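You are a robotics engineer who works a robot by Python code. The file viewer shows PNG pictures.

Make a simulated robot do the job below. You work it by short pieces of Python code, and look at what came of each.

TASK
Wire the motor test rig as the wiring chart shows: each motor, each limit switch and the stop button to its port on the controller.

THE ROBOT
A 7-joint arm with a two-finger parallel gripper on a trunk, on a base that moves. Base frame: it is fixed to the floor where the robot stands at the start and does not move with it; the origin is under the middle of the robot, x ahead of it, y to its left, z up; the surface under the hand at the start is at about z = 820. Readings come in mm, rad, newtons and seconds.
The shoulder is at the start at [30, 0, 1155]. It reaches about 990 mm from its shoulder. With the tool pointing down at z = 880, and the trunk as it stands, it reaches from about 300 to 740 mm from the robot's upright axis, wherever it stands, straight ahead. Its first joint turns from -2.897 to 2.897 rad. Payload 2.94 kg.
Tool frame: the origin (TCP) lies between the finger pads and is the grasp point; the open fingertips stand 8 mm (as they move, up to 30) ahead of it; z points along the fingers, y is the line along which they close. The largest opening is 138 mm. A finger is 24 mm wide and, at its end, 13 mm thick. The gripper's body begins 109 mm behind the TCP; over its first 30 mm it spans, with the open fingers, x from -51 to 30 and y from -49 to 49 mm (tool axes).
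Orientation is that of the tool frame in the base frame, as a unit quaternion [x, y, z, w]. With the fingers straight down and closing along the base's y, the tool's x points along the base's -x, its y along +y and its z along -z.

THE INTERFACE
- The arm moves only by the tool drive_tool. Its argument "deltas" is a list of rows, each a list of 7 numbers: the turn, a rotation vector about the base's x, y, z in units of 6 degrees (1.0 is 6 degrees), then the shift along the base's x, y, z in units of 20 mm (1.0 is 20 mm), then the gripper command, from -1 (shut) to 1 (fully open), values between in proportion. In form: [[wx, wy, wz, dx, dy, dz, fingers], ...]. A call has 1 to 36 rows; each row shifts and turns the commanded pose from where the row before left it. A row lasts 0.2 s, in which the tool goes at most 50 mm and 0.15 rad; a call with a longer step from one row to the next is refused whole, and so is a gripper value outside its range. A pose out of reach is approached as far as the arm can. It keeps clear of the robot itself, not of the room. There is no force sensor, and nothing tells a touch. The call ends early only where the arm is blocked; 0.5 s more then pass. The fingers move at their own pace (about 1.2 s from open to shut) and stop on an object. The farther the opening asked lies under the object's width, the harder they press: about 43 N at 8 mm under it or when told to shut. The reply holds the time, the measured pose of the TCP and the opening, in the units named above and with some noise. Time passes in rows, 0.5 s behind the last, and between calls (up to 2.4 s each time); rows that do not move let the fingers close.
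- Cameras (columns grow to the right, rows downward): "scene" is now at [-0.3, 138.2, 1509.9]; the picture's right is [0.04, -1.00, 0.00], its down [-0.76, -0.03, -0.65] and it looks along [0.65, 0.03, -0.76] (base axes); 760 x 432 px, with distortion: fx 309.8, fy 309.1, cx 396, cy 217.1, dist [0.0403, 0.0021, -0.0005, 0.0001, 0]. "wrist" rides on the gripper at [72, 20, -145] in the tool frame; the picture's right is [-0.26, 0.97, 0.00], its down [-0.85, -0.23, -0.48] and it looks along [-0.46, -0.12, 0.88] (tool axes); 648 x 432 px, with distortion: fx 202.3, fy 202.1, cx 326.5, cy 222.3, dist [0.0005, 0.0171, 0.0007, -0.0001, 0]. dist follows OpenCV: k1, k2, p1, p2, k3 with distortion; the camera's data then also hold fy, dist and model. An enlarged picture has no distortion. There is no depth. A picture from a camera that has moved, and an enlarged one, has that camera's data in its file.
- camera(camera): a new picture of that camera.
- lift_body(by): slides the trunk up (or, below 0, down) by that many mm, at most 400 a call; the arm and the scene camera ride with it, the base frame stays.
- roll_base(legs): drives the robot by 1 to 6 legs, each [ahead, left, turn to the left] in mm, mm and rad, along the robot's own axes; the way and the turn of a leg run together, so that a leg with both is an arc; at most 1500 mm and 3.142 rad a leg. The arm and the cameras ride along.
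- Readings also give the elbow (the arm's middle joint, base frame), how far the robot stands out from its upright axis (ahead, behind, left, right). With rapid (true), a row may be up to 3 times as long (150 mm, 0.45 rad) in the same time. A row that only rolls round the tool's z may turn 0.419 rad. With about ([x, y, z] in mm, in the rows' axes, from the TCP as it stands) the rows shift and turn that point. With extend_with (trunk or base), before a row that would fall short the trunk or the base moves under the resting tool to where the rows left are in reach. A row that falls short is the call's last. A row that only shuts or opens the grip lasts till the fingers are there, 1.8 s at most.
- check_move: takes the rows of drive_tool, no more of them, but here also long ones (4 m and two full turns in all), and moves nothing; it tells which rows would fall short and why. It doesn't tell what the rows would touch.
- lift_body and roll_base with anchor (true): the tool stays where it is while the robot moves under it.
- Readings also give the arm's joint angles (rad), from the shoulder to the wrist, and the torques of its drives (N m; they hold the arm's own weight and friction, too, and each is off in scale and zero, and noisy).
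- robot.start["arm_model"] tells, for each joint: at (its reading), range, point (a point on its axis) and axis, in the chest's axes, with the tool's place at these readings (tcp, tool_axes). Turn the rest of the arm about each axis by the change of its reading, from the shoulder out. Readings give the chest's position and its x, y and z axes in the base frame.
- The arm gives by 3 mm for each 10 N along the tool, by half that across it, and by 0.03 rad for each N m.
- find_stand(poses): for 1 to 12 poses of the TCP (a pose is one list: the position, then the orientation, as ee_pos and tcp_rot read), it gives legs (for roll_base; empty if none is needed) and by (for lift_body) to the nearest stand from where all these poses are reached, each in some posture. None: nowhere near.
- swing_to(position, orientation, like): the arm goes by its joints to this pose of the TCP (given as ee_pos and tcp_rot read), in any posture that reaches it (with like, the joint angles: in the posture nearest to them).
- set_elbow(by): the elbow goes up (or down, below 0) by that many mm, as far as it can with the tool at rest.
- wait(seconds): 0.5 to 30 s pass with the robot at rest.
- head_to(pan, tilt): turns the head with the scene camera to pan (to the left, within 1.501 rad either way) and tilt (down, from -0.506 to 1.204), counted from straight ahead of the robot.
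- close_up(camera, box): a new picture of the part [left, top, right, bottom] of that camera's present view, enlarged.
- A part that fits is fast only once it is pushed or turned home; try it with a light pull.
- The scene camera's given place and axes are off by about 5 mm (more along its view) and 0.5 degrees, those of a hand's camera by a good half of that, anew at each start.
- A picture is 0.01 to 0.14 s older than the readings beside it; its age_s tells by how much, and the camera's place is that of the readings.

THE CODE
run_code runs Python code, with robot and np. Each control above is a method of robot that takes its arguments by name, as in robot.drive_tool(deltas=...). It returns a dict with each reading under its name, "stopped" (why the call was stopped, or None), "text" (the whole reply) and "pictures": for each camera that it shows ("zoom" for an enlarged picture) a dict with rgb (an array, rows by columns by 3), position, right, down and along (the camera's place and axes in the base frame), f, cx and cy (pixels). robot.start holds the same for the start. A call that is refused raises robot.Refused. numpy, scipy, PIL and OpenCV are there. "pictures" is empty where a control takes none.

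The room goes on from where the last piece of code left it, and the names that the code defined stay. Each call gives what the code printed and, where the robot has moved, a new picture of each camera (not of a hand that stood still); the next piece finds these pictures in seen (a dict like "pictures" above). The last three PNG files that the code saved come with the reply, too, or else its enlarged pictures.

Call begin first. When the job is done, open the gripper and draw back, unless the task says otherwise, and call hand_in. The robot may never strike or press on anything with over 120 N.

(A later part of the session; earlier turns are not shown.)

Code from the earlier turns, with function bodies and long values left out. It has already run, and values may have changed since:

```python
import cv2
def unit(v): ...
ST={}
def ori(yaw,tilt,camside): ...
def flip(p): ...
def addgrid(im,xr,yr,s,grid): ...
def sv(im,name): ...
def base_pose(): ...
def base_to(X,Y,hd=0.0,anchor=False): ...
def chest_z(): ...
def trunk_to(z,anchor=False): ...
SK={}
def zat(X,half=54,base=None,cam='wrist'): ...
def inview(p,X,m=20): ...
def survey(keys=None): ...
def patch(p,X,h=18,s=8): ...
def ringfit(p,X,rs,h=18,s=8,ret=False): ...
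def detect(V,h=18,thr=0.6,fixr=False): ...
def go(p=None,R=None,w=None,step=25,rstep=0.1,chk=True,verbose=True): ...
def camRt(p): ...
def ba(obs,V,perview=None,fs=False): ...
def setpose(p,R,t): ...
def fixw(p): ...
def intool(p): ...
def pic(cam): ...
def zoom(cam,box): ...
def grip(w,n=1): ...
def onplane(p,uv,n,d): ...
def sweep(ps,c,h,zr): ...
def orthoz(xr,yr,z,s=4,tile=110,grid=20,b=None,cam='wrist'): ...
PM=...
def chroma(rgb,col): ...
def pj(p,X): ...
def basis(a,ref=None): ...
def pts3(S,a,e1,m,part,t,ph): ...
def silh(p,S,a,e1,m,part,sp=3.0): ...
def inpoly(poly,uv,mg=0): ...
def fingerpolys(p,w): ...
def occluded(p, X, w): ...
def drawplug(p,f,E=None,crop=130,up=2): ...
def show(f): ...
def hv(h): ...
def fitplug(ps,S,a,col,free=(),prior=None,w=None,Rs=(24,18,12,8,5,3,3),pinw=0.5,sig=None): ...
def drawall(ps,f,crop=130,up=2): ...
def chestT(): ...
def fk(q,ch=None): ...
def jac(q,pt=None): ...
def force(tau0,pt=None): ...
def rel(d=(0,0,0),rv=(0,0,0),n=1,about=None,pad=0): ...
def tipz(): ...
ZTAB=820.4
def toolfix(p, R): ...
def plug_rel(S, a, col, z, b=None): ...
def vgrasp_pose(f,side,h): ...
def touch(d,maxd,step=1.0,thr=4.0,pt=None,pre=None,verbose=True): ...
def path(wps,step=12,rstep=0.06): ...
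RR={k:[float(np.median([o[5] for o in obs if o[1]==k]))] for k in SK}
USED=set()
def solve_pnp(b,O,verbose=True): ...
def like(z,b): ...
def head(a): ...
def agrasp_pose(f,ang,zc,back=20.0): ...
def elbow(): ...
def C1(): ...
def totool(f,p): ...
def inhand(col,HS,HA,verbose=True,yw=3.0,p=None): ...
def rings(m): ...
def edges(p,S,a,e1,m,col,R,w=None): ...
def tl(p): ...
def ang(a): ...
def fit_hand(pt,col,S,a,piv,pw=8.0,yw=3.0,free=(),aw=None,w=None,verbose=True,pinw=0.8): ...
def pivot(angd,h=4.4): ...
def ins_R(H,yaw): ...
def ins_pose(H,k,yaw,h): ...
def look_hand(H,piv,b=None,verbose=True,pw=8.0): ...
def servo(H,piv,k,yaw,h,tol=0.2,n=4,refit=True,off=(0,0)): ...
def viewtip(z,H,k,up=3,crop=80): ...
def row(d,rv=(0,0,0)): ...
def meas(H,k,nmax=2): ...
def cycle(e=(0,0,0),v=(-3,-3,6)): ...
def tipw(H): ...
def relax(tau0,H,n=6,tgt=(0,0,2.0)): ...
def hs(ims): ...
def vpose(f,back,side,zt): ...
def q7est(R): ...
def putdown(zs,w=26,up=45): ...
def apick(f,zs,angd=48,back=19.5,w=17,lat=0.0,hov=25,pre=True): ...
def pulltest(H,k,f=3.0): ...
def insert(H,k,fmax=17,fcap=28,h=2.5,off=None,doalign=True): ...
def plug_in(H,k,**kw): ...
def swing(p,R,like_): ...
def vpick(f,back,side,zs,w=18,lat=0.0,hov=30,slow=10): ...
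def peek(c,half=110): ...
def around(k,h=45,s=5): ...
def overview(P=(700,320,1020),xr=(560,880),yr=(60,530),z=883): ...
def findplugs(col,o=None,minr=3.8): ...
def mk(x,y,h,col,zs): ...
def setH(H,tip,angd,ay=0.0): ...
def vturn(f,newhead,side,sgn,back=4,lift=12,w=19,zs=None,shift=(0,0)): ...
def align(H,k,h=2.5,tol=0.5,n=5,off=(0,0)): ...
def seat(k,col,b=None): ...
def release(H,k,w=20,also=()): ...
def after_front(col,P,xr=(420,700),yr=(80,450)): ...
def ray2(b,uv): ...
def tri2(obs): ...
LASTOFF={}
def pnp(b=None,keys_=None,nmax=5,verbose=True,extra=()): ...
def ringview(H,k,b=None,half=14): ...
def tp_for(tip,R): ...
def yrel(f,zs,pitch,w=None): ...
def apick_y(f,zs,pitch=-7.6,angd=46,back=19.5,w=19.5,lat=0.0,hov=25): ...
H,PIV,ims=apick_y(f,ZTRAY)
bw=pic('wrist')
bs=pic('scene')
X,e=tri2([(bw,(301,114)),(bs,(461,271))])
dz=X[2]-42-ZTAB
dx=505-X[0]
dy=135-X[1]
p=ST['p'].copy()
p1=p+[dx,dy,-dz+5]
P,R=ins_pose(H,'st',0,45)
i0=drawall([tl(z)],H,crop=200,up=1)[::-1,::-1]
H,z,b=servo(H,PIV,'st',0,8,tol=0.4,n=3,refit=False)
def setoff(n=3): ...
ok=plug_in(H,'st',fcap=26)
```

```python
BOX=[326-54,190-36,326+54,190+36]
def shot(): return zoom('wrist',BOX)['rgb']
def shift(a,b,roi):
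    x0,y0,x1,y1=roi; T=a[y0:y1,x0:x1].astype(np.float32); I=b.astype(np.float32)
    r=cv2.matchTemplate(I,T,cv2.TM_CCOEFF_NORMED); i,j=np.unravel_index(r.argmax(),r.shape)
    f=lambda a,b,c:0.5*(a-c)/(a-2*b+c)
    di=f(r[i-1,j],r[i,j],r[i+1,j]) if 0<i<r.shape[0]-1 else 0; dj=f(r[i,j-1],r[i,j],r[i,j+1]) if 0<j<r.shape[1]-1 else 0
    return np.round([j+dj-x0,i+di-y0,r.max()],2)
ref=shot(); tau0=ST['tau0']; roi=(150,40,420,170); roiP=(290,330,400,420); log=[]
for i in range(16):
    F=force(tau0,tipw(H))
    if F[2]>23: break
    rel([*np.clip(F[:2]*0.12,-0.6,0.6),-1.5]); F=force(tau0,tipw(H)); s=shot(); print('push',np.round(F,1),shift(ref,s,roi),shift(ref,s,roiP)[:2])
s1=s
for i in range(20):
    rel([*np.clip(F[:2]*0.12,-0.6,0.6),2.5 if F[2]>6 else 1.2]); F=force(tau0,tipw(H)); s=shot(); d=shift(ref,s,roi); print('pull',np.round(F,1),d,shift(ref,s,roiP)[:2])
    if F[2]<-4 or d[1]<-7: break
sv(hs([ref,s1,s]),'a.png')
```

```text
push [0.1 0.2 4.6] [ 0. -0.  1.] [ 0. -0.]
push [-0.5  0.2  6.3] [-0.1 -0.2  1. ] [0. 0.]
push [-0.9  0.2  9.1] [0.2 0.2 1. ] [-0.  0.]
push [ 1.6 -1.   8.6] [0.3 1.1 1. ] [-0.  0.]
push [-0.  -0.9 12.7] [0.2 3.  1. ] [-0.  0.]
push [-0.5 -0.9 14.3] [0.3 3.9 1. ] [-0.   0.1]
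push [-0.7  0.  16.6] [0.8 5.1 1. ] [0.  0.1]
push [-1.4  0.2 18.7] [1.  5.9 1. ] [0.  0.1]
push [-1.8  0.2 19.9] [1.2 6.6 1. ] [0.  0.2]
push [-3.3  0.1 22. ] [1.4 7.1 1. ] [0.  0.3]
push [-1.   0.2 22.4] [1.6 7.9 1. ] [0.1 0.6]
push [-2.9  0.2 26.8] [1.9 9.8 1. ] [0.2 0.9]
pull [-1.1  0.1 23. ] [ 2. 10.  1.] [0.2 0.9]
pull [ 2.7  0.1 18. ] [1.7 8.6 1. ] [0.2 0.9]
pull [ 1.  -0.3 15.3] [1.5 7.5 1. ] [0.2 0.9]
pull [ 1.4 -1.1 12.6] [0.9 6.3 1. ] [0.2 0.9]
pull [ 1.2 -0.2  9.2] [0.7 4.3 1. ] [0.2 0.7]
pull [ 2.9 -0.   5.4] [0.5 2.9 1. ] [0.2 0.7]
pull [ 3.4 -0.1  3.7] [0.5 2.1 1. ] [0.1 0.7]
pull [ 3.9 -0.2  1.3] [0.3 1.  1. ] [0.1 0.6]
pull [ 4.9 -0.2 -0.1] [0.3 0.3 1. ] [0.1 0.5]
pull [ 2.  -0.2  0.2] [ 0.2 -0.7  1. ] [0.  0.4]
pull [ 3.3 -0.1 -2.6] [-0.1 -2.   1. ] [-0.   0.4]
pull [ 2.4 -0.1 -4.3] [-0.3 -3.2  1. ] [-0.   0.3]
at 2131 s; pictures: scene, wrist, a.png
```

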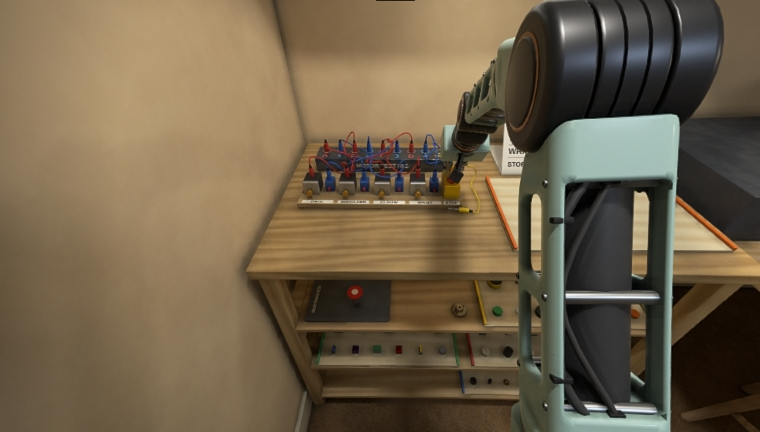

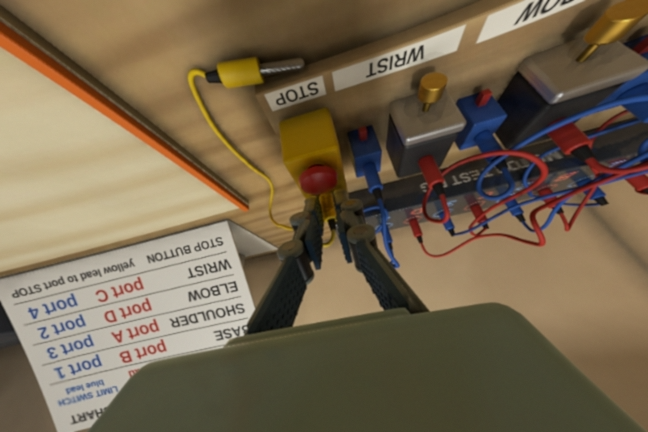

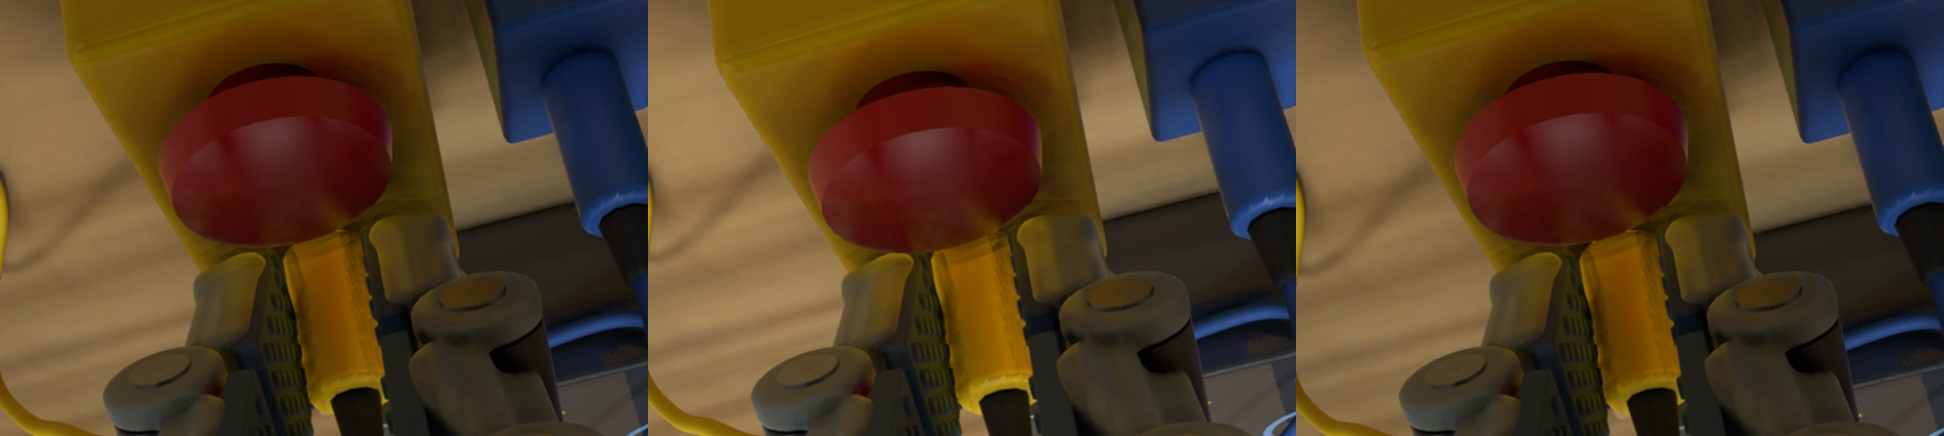

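```python
for i in range(14):
    rel([*np.clip(F[:2]*0.12,-0.6,0.6),-2.0]); F=force(tau0,tipw(H))
    if F[2]>14: break
print(F,shift(ref,shot(),roi))
relax(tau0,H,n=8); grip(20); USED.add('st'); d=-ST['R'][:,2]
z1=zat(SK['st']+[0,0,15])
rel(d*20+[0,0,15],n=5); rel(d*25+[0,0,25],n=6)
z2=zat(SK['st']+[0,0,10]); z3=peek(SK['st']+[0,0,10],18)
rel(d*15+[0,0,15],n=3)
sv(hs([flip(z1),flip(z2),z3[:,100:660]]),'a.png')
```

```text
[-3.1  0.2 16.4] [1.3 4.2 1. ]
relaxed [ 0.7 -0.2  3.9]
width 19.2
at 2140 s; pictures: scene, wrist, a.png
```

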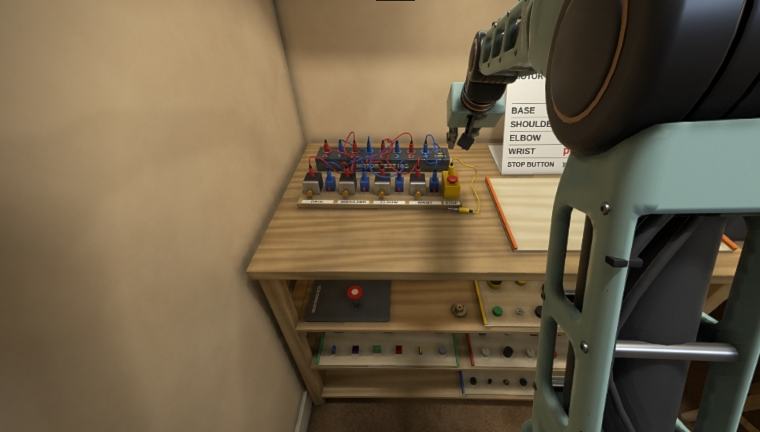

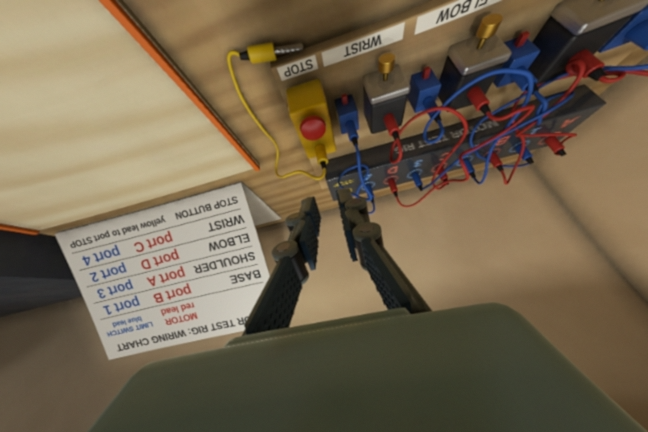

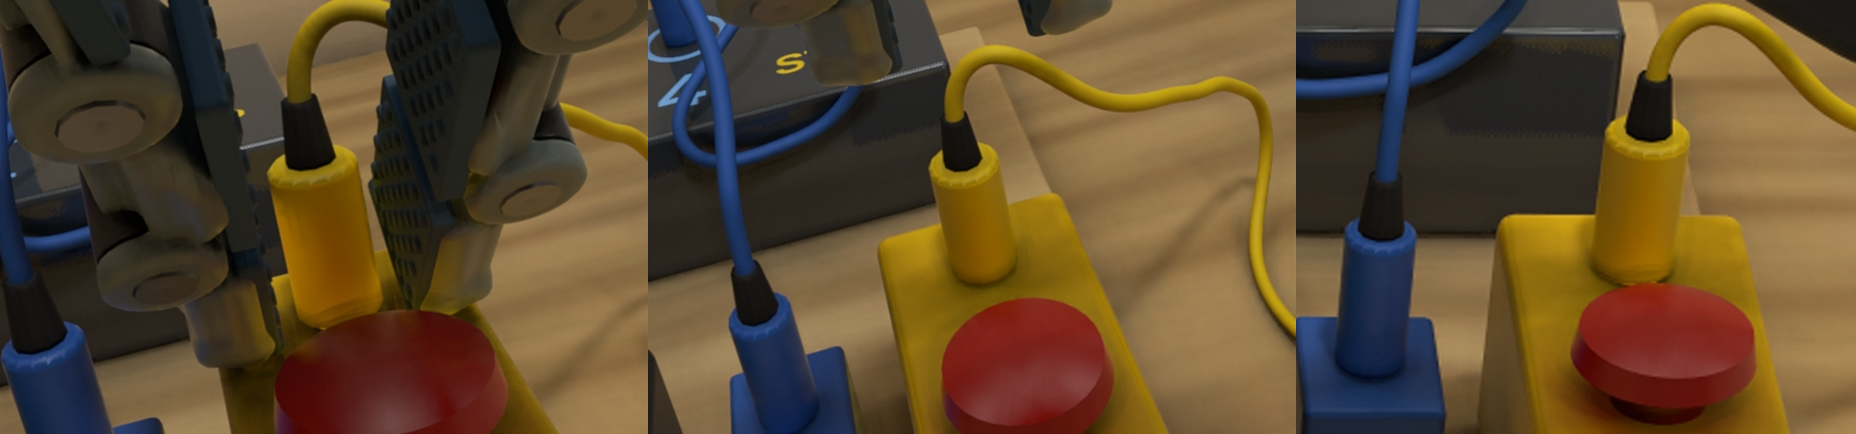

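```python
FORCE=set()
go([580,80,1040],ori(0,15,-1),step=15); trunk_to(1100,anchor=True)
go([560,75,945],ori(0,-5,-1),w=130)
b=pic('wrist'); sv(orthoz((500,720),(-40,180),ZTAB+7,s=4,tile=110,grid=20,b=b),'c.png'); L=findplugs('y',minr=4.5); pA=zat(np.array([590,95,ZTAB+7]),70)
```

```text
at [ 581.2   80.  1040.2] err [-1.2 -0.  -0.2] [ 0.1 -0.3 -0.3] w 19.8 q [-0.07, 0.42, -0.16, 1.2, 0.08, 1.26, -0.08]
chest 1098.3 tcp [ 581.1   78.7 1038.7]
at [559.3  76.9 944.1] err [ 0.7 -1.9  0.9] [-0.1  0.1 -0. ] w 129.3 q [-0.06, 0.76, -0.17, 1.27, 0.12, 1.21, -0.1]
plug 0 [713.1  97.3] head -91.6 area 601 len 59.2
at 2146 s; pictures: scene, wrist, c.png
```

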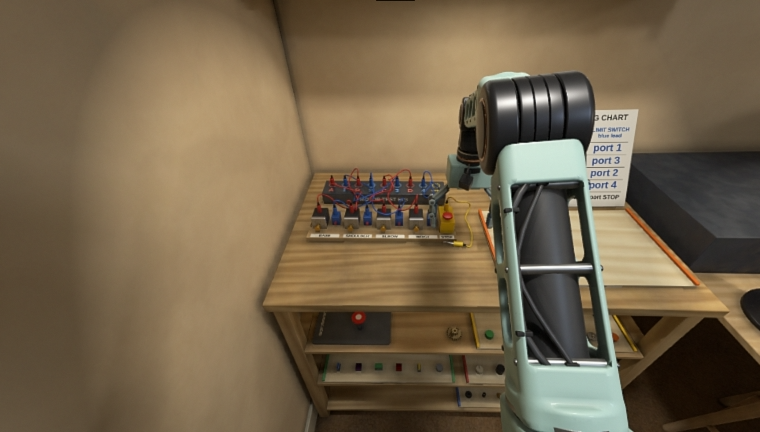

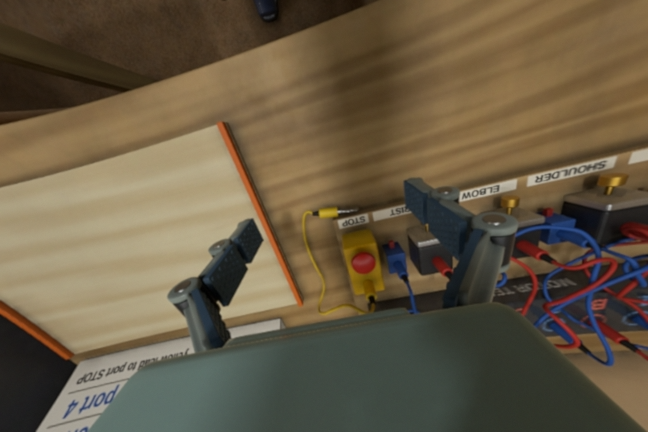

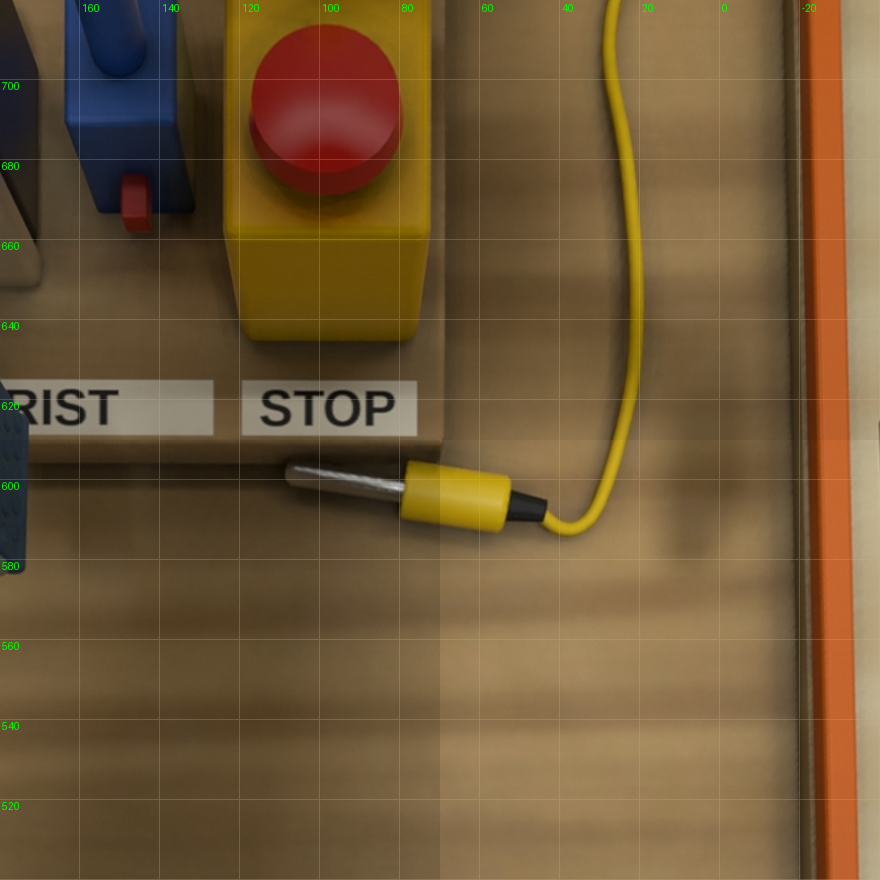

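```python
f=mk(597.5,79,82.5,'y',ZTAB)
def ybest(f,zs):
    out=[]
    for pt in (0,-7.6):
        a=unit([*unit(f['a'][:2])*np.cos(np.radians(pt)),np.sin(np.radians(pt))]); p,g=yrel(dict(f,a=a),zs,pt); out.append((g['med'],pt,p,g)); print('pitch',pt,end=' '); show(g)
    return min(out,key=lambda o:o[0])[1:]
pt,p,f=ybest(f,ZTAB)
P,R=vpose(f,26,+1,ZTAB+70); go(P,R,w=21,step=12); P,R=vpose(f,26,+1,ZTAB+32); go(P,R,step=8)
pt,p,f=ybest(f,ZTAB)
P2,R2=vpose(f,26,+1,ZTAB+32); d=P2-p['tp']; print(d,pt); assert np.linalg.norm(d[:2])<6
rel([d[0],d[1],-(tipz()-ZTAB-24)],n=2); rel([0,0,-2])
s_,hit=touch([0,0,-1],22,thr=2.8,step=1.5); print('contact height',tipz()-ZTAB)
p1=zat(f['S']-f['a']*15,70); sv(hs([drawall([p],f,crop=200,up=1),p1['rgb']]),'a.png')
```

```text
pitch 0 S [597.82, 79.56, 827.2] a [0.154, 0.988, 0.0] head 81.1 n 170 med 0.25 {'rb': 6.8, 'Lb': 26.15, 'rp': 3.12, 'Lp': 30.0, 'ct': 2.0, 'rt': 1.9, 'rr': 3.7}
pitch -7.6 S [597.75, 79.32, 827.2] a [0.199, 0.971, -0.131] head 78.4 n 167 med 0.27 {'rb': 6.8, 'Lb': 26.15, 'rp': 3.12, 'Lp': 30.0, 'ct': 2.0, 'rt': 1.9, 'rr': 3.7}
at [594.7  51.5 918. ] err [-0.9  2.4 -1.1] [-0.3 -0.3  0.3] w 21.1 q [-0.2, 0.88, -0.51, 1.22, 0.42, 1.16, 1.42]
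at [593.6  54.3 879. ] err [ 0.2 -0.5 -0.1] [0.4 0.1 0.1] w 21.8 q [-0.21, 0.92, -0.49, 1.26, 0.44, 1.06, 1.41]
pitch 0 S [598.79, 78.47, 827.2] a [0.145, 0.989, 0.0] head 81.7 n 240 med 0.78 {'rb': 6.8, 'Lb': 26.15, 'rp': 3.12, 'Lp': 30.0, 'ct': 2.0, 'rt': 1.9, 'rr': 3.7}
pitch -7.6 S [598.84, 78.91, 827.2] a [0.128, 0.983, -0.132] head 82.6 n 222 med 0.77 {'rb': 6.8, 'Lb': 26.15, 'rp': 3.12, 'Lp': 30.0, 'ct': 2.0, 'rt': 1.9, 'rr': 3.7}
[ 2.9 -2.   0.7] -7.6
touch [(1.5, -0.1, 840.2), (3.0, 0.5, 839.3), (4.5, 0.3, 838.4), (6.0, 0.0, 835.9), (7.5, 0.5, 835.5), (9.0, 0.4, 834.7), (10.5, -0.4, 831.9), (12.0, -0.4, 831.8), (13.5, -0.3, 829.5), (15.0, -0.1, 828.4), (16.5, -0.3, 826.5), (18.0, -0.2, 826.0), (19.5, -0.5, 824.0), (21.0, 3.0, 823.3)]
contact height 2.9281852779820383
at 2161 s; pictures: scene, wrist, a.png
```

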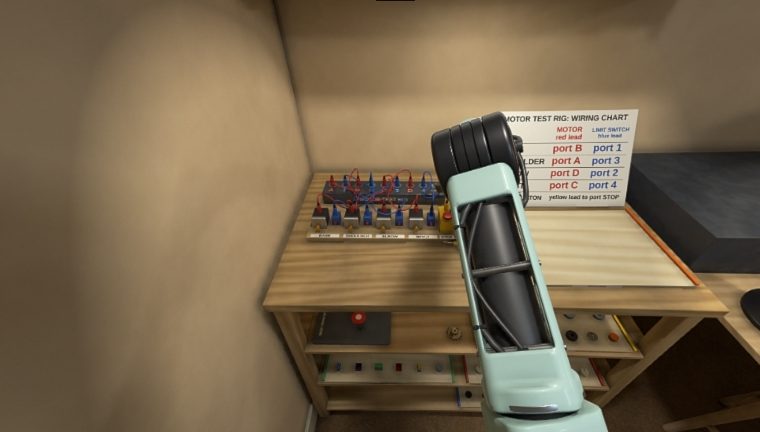

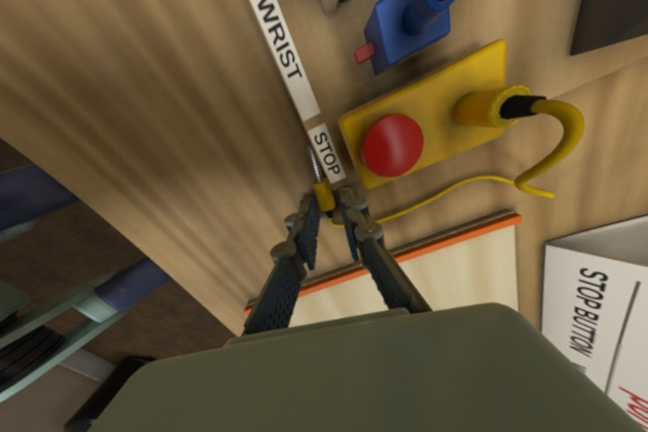

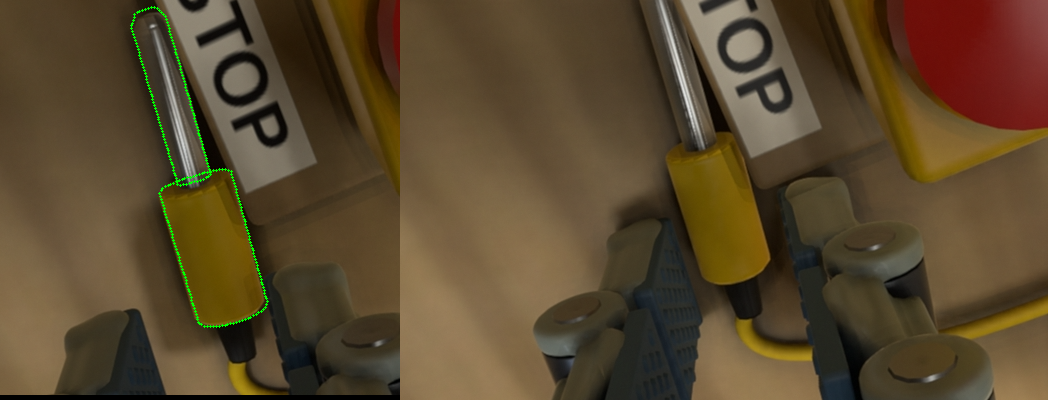

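```python
rel([-1.5,0,1.8]); grip(0); p2=zat(f['S']-f['a']*15,70)
rel([-4,0,5],n=2); rel([-48,8,4],n=10)
rel([0,0,-4]); touch([0,0,-1],10,thr=2.5); rel([0,0,1.5]); grip(30); zz=zat(ST['p']+[0,15,-22],70); rel([0,0,70],n=6); grip(100); c=ST['p']
im=orthoz((c[0]-70,c[0]+70),(c[1]-70,c[1]+110),ZTAB+7,s=3.1,tile=200,grid=50)
sv(hs([p2['rgb'],zz['rgb'],im]),'a.png'); print(c)
```

```text
width 13.4
touch [(1.0, 0.8, 827.9), (2.0, 0.6, 825.7), (3.0, 0.4, 824.8), (4.0, 1.2, 824.3), (5.0, 0.1, 822.8), (6.0, 2.4, 822.8), (7.0, 4.3, 822.8)]
width 30.4
width 99.8
[542.9  60.2 920.2]
at 2172 s; pictures: scene, wrist, a.png
```

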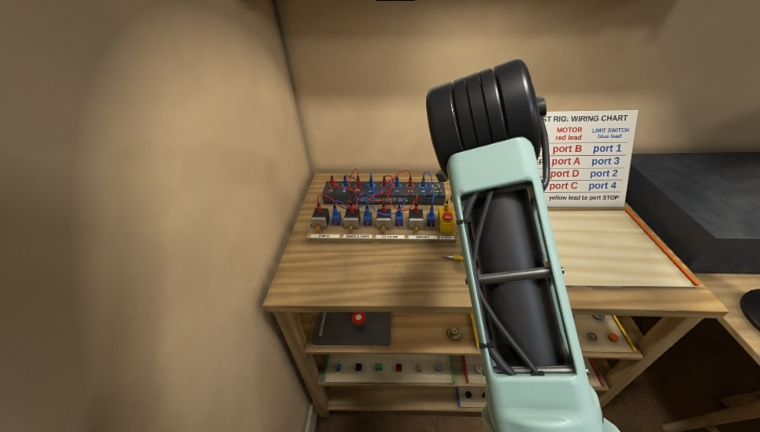

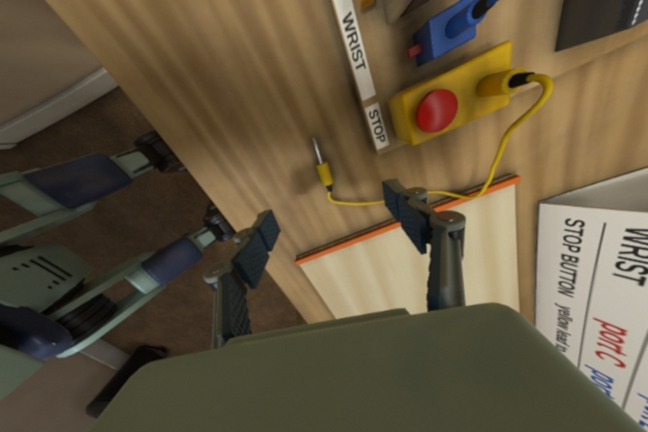

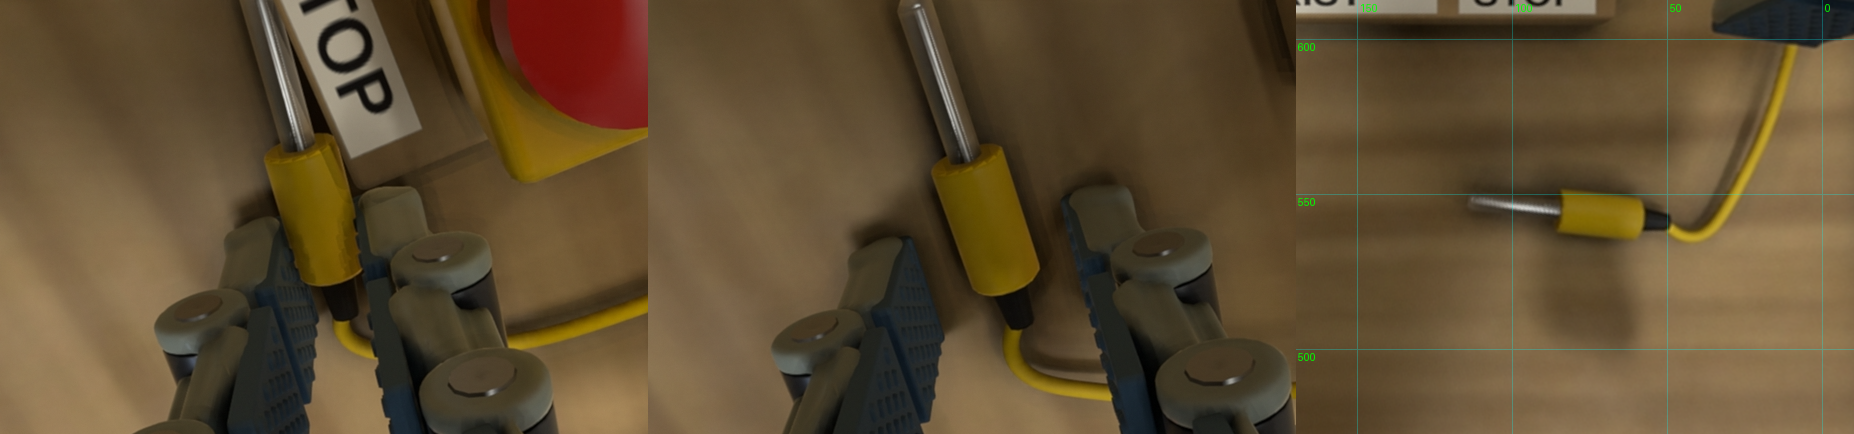

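```python
f=mk(544,84,85,'y',ZTAB); pA=zat(f['S'],70)
go([525,80,925],ori(0,25,-1),step=12); pB=zat(f['S'],70)
f2=fitplug([pA,pB],f['S'],f['a'],'y',pinw=0.8,w=None,sig=[1.5,1.5],prior=lambda S_,a_:[(S_[2]-ZTAB-6.8)*10]); show(f2); print(f2['off'],np.degrees(np.arcsin(f2['a'][2])),f2['tip'][2]-ZTAB)
sv(drawall([pA,pB],f2,crop=200),'a.png')
```

```text
at [523.3  79.3 923.7] err [1.7 0.7 1.3] [ 0.1  0.1 -0.1] w 99.8 q [0.02, 0.41, -0.02, 2.03, 0.08, 0.26, -0.1]
S [544.54, 85.89, 827.16] a [0.107, 0.994, 0.001] head 83.8 n 311 med 0.45 {'rb': 6.8, 'Lb': 26.15, 'rp': 3.12, 'Lp': 30.0, 'ct': 2.0, 'rt': 1.9, 'rr': 3.7}
[[-0.4  0.9  1.5]
 [ 0.4 -0.9  0.5]] 0.05153270882806121 6.7914349513768
at 2177 s; pictures: scene, wrist, a.png
```

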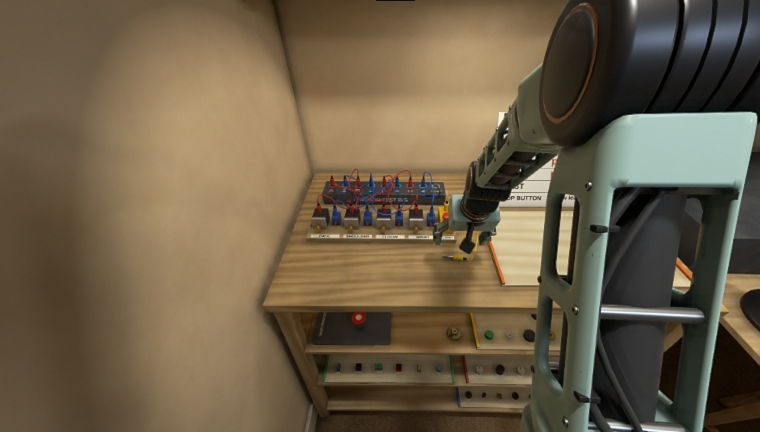

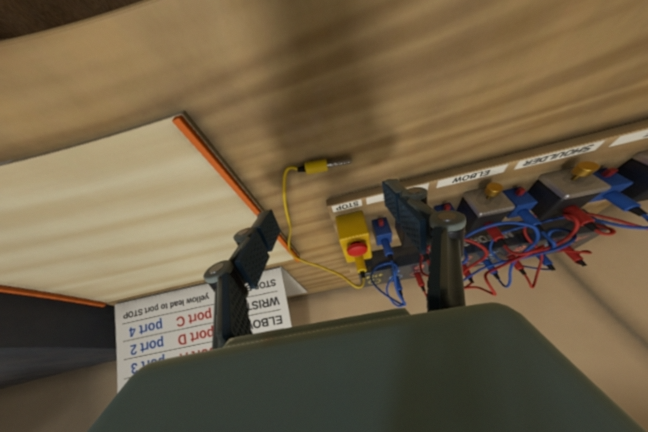

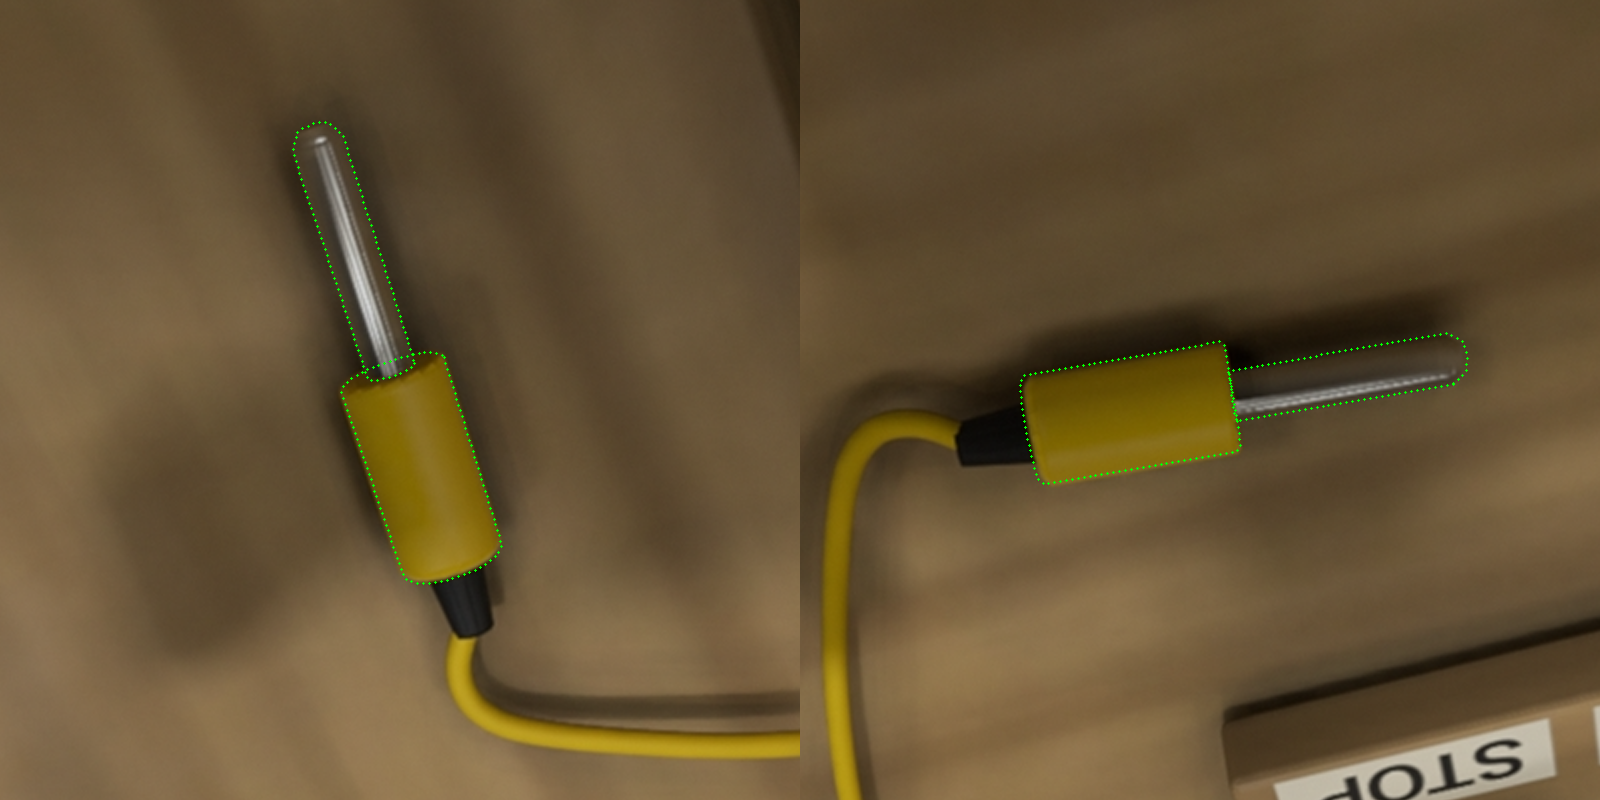

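```python
f=dict(f2,m=PM['y'])
go([535,70,965],ori(-45,0,-1),w=26,step=15); go([540,55,950],ori(-96,-22,-1),step=15); print(elbow())
H,PIV,ims=apick_y(f,ZTAB,pitch=0.0,angd=49,back=20)
H=setH(H,[H['tip'][0],0,H['tip'][2]],ang(H['a']),0); H,z,b=look_hand(H,PIV)
sv(hs(ims[:2]+[drawall([tl(z)],H,crop=200,up=1)]),'a.png')
```

```text
at [536.4  70.8 965.9] err [-1.4 -0.8 -0.9] [-0.2  0.1 -0.1] w 26.5 q [-0.14, 0.61, -0.28, 1.48, 0.18, 1.07, 0.62]
at [537.5  55.  950.3] err [ 2.5 -0.  -0.3] [-0.3 -0.1  0.1] w 26.5 q [0.07, 0.69, -0.3, 1.47, 0.62, 1.17, 1.09]
[ 234.    68.6 1355.8]
at [543.6  52.3 911.3] err [-2.5  1.7  0.5] [ 0.2 -0.1 -0.2] w 24.5 q [0.35, 0.92, -0.13, 1.37, 0.92, 1.37, 0.79]
elbow [ 270.2  -13.8 1292.6]
S [545.79, 85.24, 827.2] a [0.106, 0.994, -0.001] head 83.9 n 133 med 0.27 {'rb': 6.8, 'Lb': 26.15, 'rp': 3.12, 'Lp': 30.0, 'ct': 2.0, 'rt': 1.9, 'rr': 3.7}
corr [ 2.6 -3.3  2.3] [ 0.  -0.1  0.2]
S [544.63, 84.96, 827.19] a [0.103, 0.995, -0.0] head 84.1 n 161 med 0.56 {'rb': 6.8, 'Lb': 26.15, 'rp': 3.12, 'Lp': 30.0, 'ct': 2.0, 'rt': 1.9, 'rr': 3.7}
corr [ 0.4  1.  -0.2] [ 0.1 -0.   0.4]
touch [(1.0, -0.1, 827.7), (2.0, 0.7, 827.1), (3.0, 0.6, 825.6), (4.0, 0.3, 824.6), (5.0, 0.1, 823.5), (6.0, 0.3, 822.6), (7.0, 3.0, 822.6)]
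width 14.1
contact height 1.62 before [4.59, -1.69, 38.26] 41.1 table-based S [5.42, -0.02, 36.76] ang 40.8 med 0.4890848453643434 0.2564757248211006
hand S [4.92, -0.17, 37.89] ang 41.06 ay -0.06 tip [24.62, -0.2, 60.51] pivoff -0.03 back 19.7 n 115 med 0.25 {}
hand S [4.89, -0.23, 37.95] ang 41.0 ay -0.02 tip [24.57, -0.25, 60.59] pivoff 0.01 back 19.7 n 175 med 0.51 {}
hand S [5.83, -1.11, 37.39] ang 44.14 ay -2.47 tip [26.71, -2.4, 58.9] pivoff 0.03 back 20.0 n 74 med 1.05 {}
at 2194 s; pictures: scene, wrist, a.png
```

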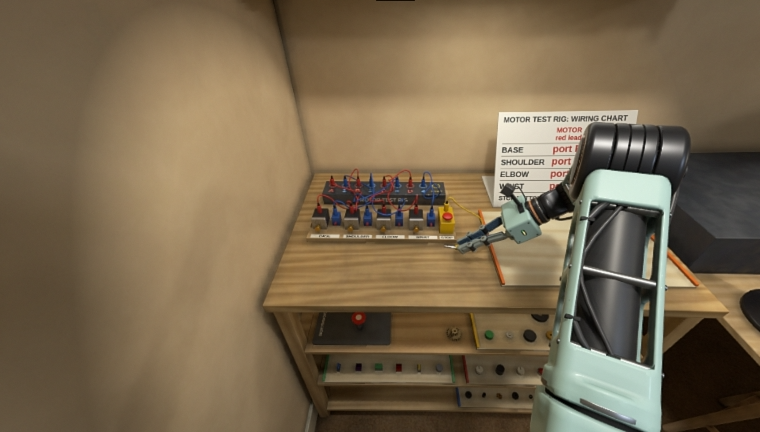

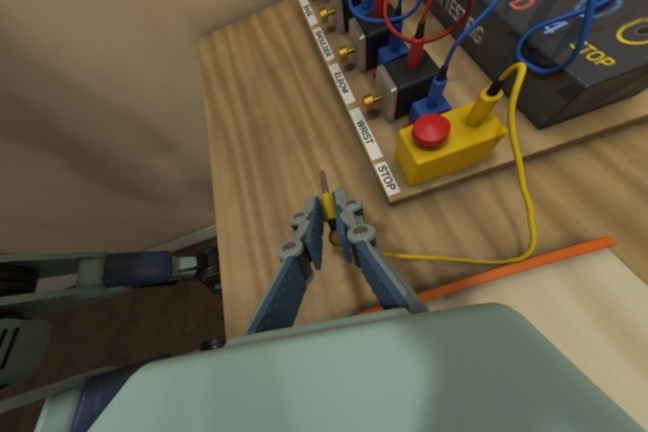

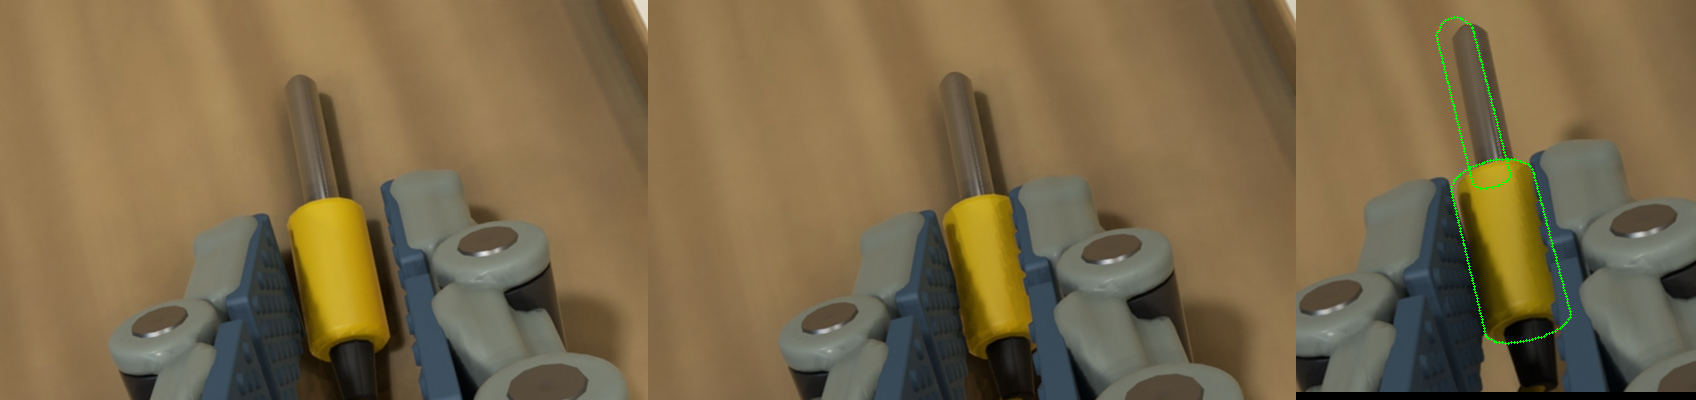

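```python
def look_y(H,piv,b=None,verbose=True,pw=8.0):
    b=b or pic('wrist'); z=zat(b['tp']+b['tR']@(H['S']+H['a']*8),base=b); pt=tl(z)
    def prior(S_,a_):
        n=np.array([a_[2],0,-a_[0]]); return [(S_-a_*20)[1]*3,a_[1]*60,(piv-S_)@n*pw]
    f=fitplug([pt],H['S'],H['a'],'y',prior=prior,pinw=1.0,w=ST['w'],Rs=(5,4,3,3))
    if verbose: print('hand S',np.round(f['S'],2).tolist(),'ang',round(ang(f['a']),2),'ay',round(np.degrees(f['a'][1]),2),'tip',np.round(f['tip'],2).tolist(),'n',f['n'],'med',round(f['med'],2))
    return f,z,b
H=setH(H,[24.57,-0.25,60.59],41.0,0); H,z,b=look_y(H,PIV); i0=drawall([tl(z)],H,crop=200,up=1)
path([([570,50,990],ori(-80,-25,-1)),([620,55,1070],ori(-30,5,-1)),([670,70,1110],ori(15,33,-1))],step=11,rstep=0.07)
H,z,b=look_y(H,PIV); i1=drawall([tl(z)],H,crop=200,up=1)
sv(hs([i0,i1,peek([720,80,950],70)]),'a.png'); print(elbow())
```

```text
hand S [4.88, -0.23, 37.94] ang 41.02 ay 0.0 tip [24.57, -0.22, 60.57] n 175 med 0.5
at [ 668.8   70.2 1110.7] err [ 1.2 -0.2 -0.7] [-0.2  0.2 -0. ] w 13.7 q [0.11, 0.49, -0.02, 1.35, 0.3, 0.77, -0.53]
hand S [5.01, -0.06, 37.8] ang 41.56 ay 0.27 tip [24.91, 0.09, 60.24] n 167 med 0.25
[ 180.3   70.8 1398.3]
at 2203 s; pictures: scene, wrist, a.png
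```

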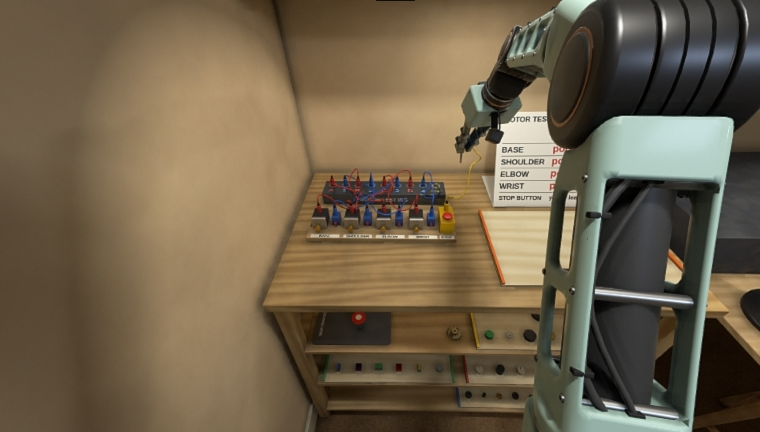

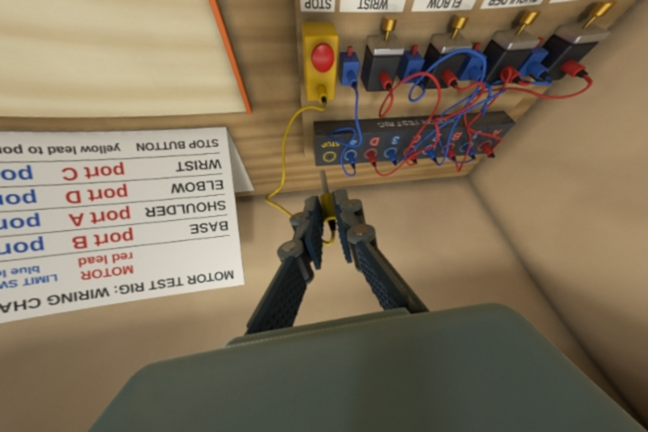

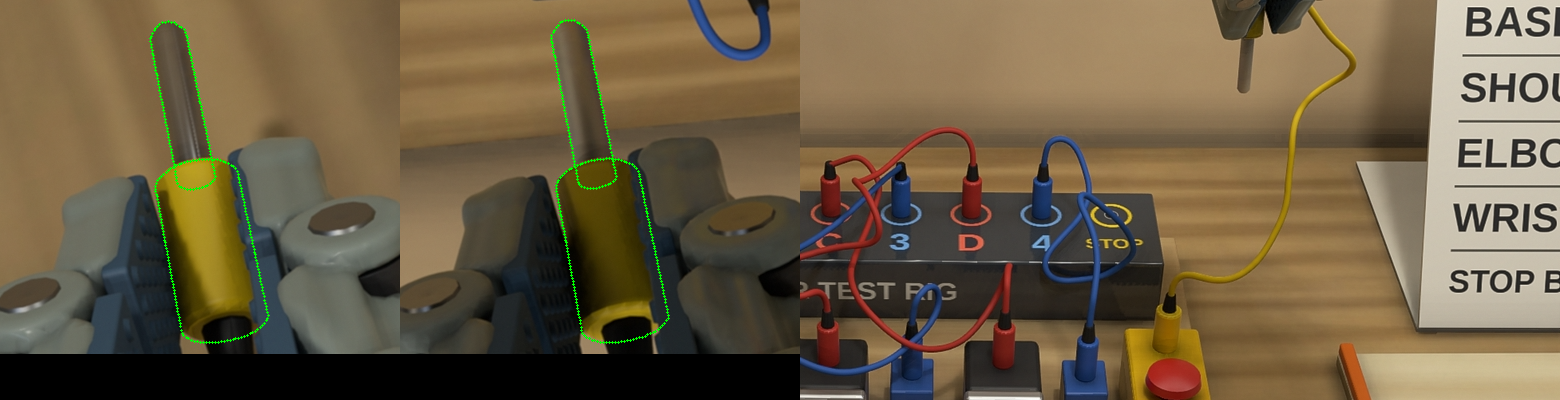

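```python
base_to(22,70,anchor=True)
P,R=ins_pose(H,'S',28,120); go([740,80,1090],R,step=10)
trunk_to(985,anchor=True)
P,R=ins_pose(H,'S',28,45); go(P,R,step=8); FORCE={'S'}; LASTOFF.clear()
H,z,b=look_y(H,PIV); i0=drawall([tl(z)],H,crop=200,up=1)[::-1,::-1]
H,z,b=servo(H,PIV,'S',28,10,tol=0.5,n=2,refit=False)
sv(hs([i0,ringview(H,'S'),flip(zat(SK['S']+[0,0,20],100))]),'a.png'); print(elbow())
```

```text
base (array([21.5, 68.6]), 0.01599999999999996) tcp [ 669.1   71.9 1112.4]
at [ 739.3   79.7 1088.5] err [0.7 0.3 1.5] [-0.3  0.1  0.1] w 13.7 q [0.29, 0.49, 0.2, 1.5, 0.55, 0.62, -0.99]
chest 986.8 tcp [ 738.4   80.1 1089.5]
at [797.1 108.4 988.9] err [-1.1 -1.7  0.9] [ 0.3 -0.1 -0. ] w 13.7 q [0.16, 0.64, 0.12, 1.22, 0.45, 0.71, -0.82]
hand S [4.97, -0.07, 37.79] ang 41.47 ay 0.13 tip [24.84, -0.01, 60.27] n 131 med 0.24
servo e [-1.88, -2.21, -33.94] rv [0.3, 0.1, 0.0] ang 41.5 tip [24.84, -0.01, 60.27] pnp 1 med 0.24
servo e [1.41, 1.05, -0.57] rv [0.3, 0.1, -0.2] ang 41.5 tip [24.84, -0.01, 60.27] pnp 1 med 0.24
servo e [-0.11, -0.18, 0.68] rv [0.3, -0.0, -0.1] ang 41.5 tip [24.84, -0.01, 60.27] pnp 1 med 0.24
[ 296.2   31.6 1252.7]
at 2216 s; pictures: scene, wrist, a.png
```

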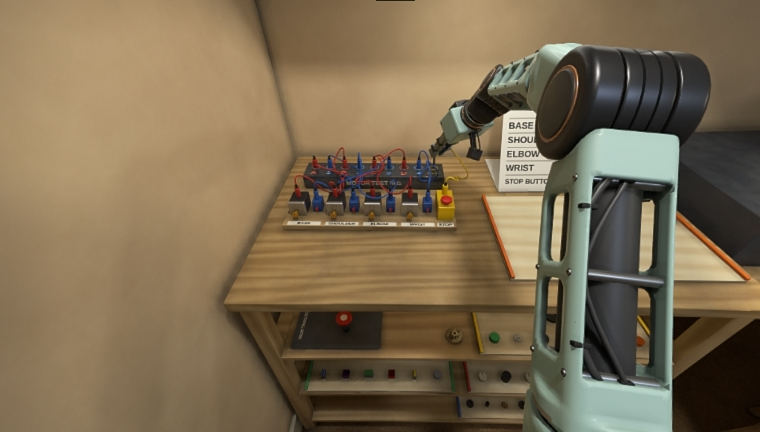

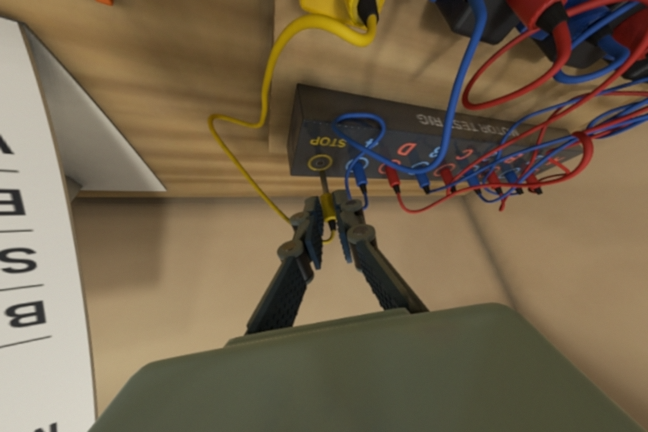

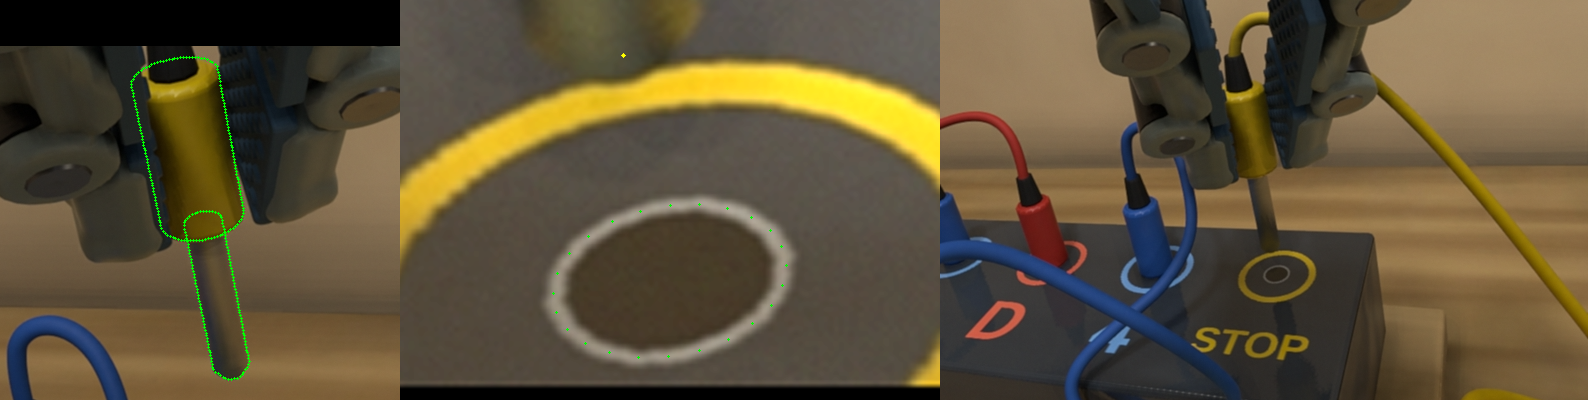

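```python
TPL=[]; _pnp1=pnp
def addtpl(X,h=8):
    b=_pnp1(verbose=False); z=like(zat(X,54,b),b); TPL.append((np.array(X,float),h,patch(z,np.array(X,float),h,8).astype(np.float32).mean(2),ST['p'].copy()))
def pnp(b=None,keys_=None,nmax=5,verbose=True,extra=()):
    b=b or pic('wrist'); O=[]
    if not TPL or np.linalg.norm(ST['p']-TPL[0][3])>90: return _pnp1(b,keys_,nmax,verbose,extra)
    z=zat(SK['S']+[-14,-4,0],54,b)
    if 'S' not in USED:
        r=ringfit(z,SK['S'],RR['S'],h=14)
        if r[0]>0.8 and np.linalg.norm(r[2]-SK['S'])<6: uv=pj(z,r[2]); O.append(('S',SK['S'],(uv-[z['cx'],z['cy']])/z['f'],r[0]))
    for X,h,T,_ in TPL:
        m=7; I=patch(z,X,h+m,8).astype(np.float32).mean(2); r=cv2.matchTemplate(I,T,cv2.TM_CCOEFF_NORMED); i,j=np.unravel_index(r[1:-1,1:-1].argmax(),r[1:-1,1:-1].shape); i+=1; j+=1
        if r[i,j]>0.75:
            g=lambda a,b,c:0.5*(a-c)/(a-2*b+c); Xo=X+[m-(i+g(r[i-1,j],r[i,j],r[i+1,j]))/8,m-(j+g(r[i,j-1],r[i,j],r[i,j+1]))/8,0]
            uv=pj(z,Xo); O.append(('T',X,(uv-[z['cx'],z['cy']])/z['f'],r[i,j]))
    return solve_pnp(b,O,verbose) if O else dict(b,pnp=0)
addtpl([785,107,883.2]); addtpl([785,121,883.2],7)
for i in range(2): b=pnp(); print(b['tp']+b['tR']@H['tip']-SK['S'])
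sv(hs([np.repeat(t[2][...,None],3,2).astype(np.uint8) for t in TPL]),'b.png')
if b['pnp']==3:
    ok=plug_in(H,'S',fmax=21,fcap=28); print(ok)
```

```text
pnp ['S', 'T', 'T'] dt [0.37, 0.31, 1.27] dr [0.01, -0.03, 0.01] res 0.08 tp-ee [0.1, 1.6, 0.4]
[-0.2  0.1  9.6]
pnp ['S', 'T', 'T'] dt [0.38, 0.31, 1.26] dr [0.01, -0.03, 0.01] res 0.07 tp-ee [0.1, 1.6, 0.4]
[-0.1  0.1  9.5]
align [1.36, -0.08, 2.34] 2
align [0.55, 0.69, 2.85] 2
(0.4 -0.6 2.1|-1 -1 1) (-0.2 0.0 -0.1|-1 -0 1) (-0.2 -0.0 -1.1|0 0 -0) (-0.0 -0.0 -2.3|-0 -0 0) (0.8 0.0 -4.3|-0 0 0) (0.5 0.3 -6.2|2 -1 -1) (0.8 0.4 -7.4|-0 -0 0) (0.4 0.3 -8.4|1 -0 -0) (0.9 0.3 -9.9|-0 -0 1) (0.7 0.3 -10.9|1 -0 1) (0.6 0.2 -11.5|1 -0 2) (0.6 0.2 -12.1|0 -1 4) (0.5 0.1 -15.2|-2 -1 3) (0.5 0.1 -15.9|0 -0 2) (0.5 0.1 -16.0|-0 -0 4) (0.6 0.2 -17.9|-1 -1 4) (0.5 0.1 -18.3|-1 0 6) (0.7 0.2 -18.8|-1 1 7) (0.5 0.1 -19.1|-0 -0 8) (0.5 0.1 -19.4|-2 -1 11) (0.8 0.2 -20.1|1 -0 11) (0.9 0.3 -20.6|-1 -0 13) (2.0 0.7 -25.1|-1 -0 10) (1.1 0.4 -25.7|-1 0 11) (1.7 0.6 -27.3|-0 0 11) (2.0 0.7 -29.4|-0 1 10) (1.9 0.6 -30.4|0 0 11) (1.8 0.6 -31.0|-1 1 11) (1.6 0.5 -30.8|-0 -0 14) (1.7 0.5 -30.8|-0 -0 16) (2.2 0.7 -31.2|-1 -0 17) (1.2 0.3 -30.4|-2 -0 20) (1.5 0.4 -30.6|-2 -0 21)
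seated
pull [np.float64(15.7), np.float64(13.1), np.float64(10.3), np.float64(6.8), np.float64(4.6), np.float64(1.6), np.float64(-0.4), np.float64(-0.9), np.float64(-2.9), np.float64(-6.7)] depth -30.56 -> -31.4
holds True
True
at 2237 s; pictures: scene, wrist, b.png, a.png
```

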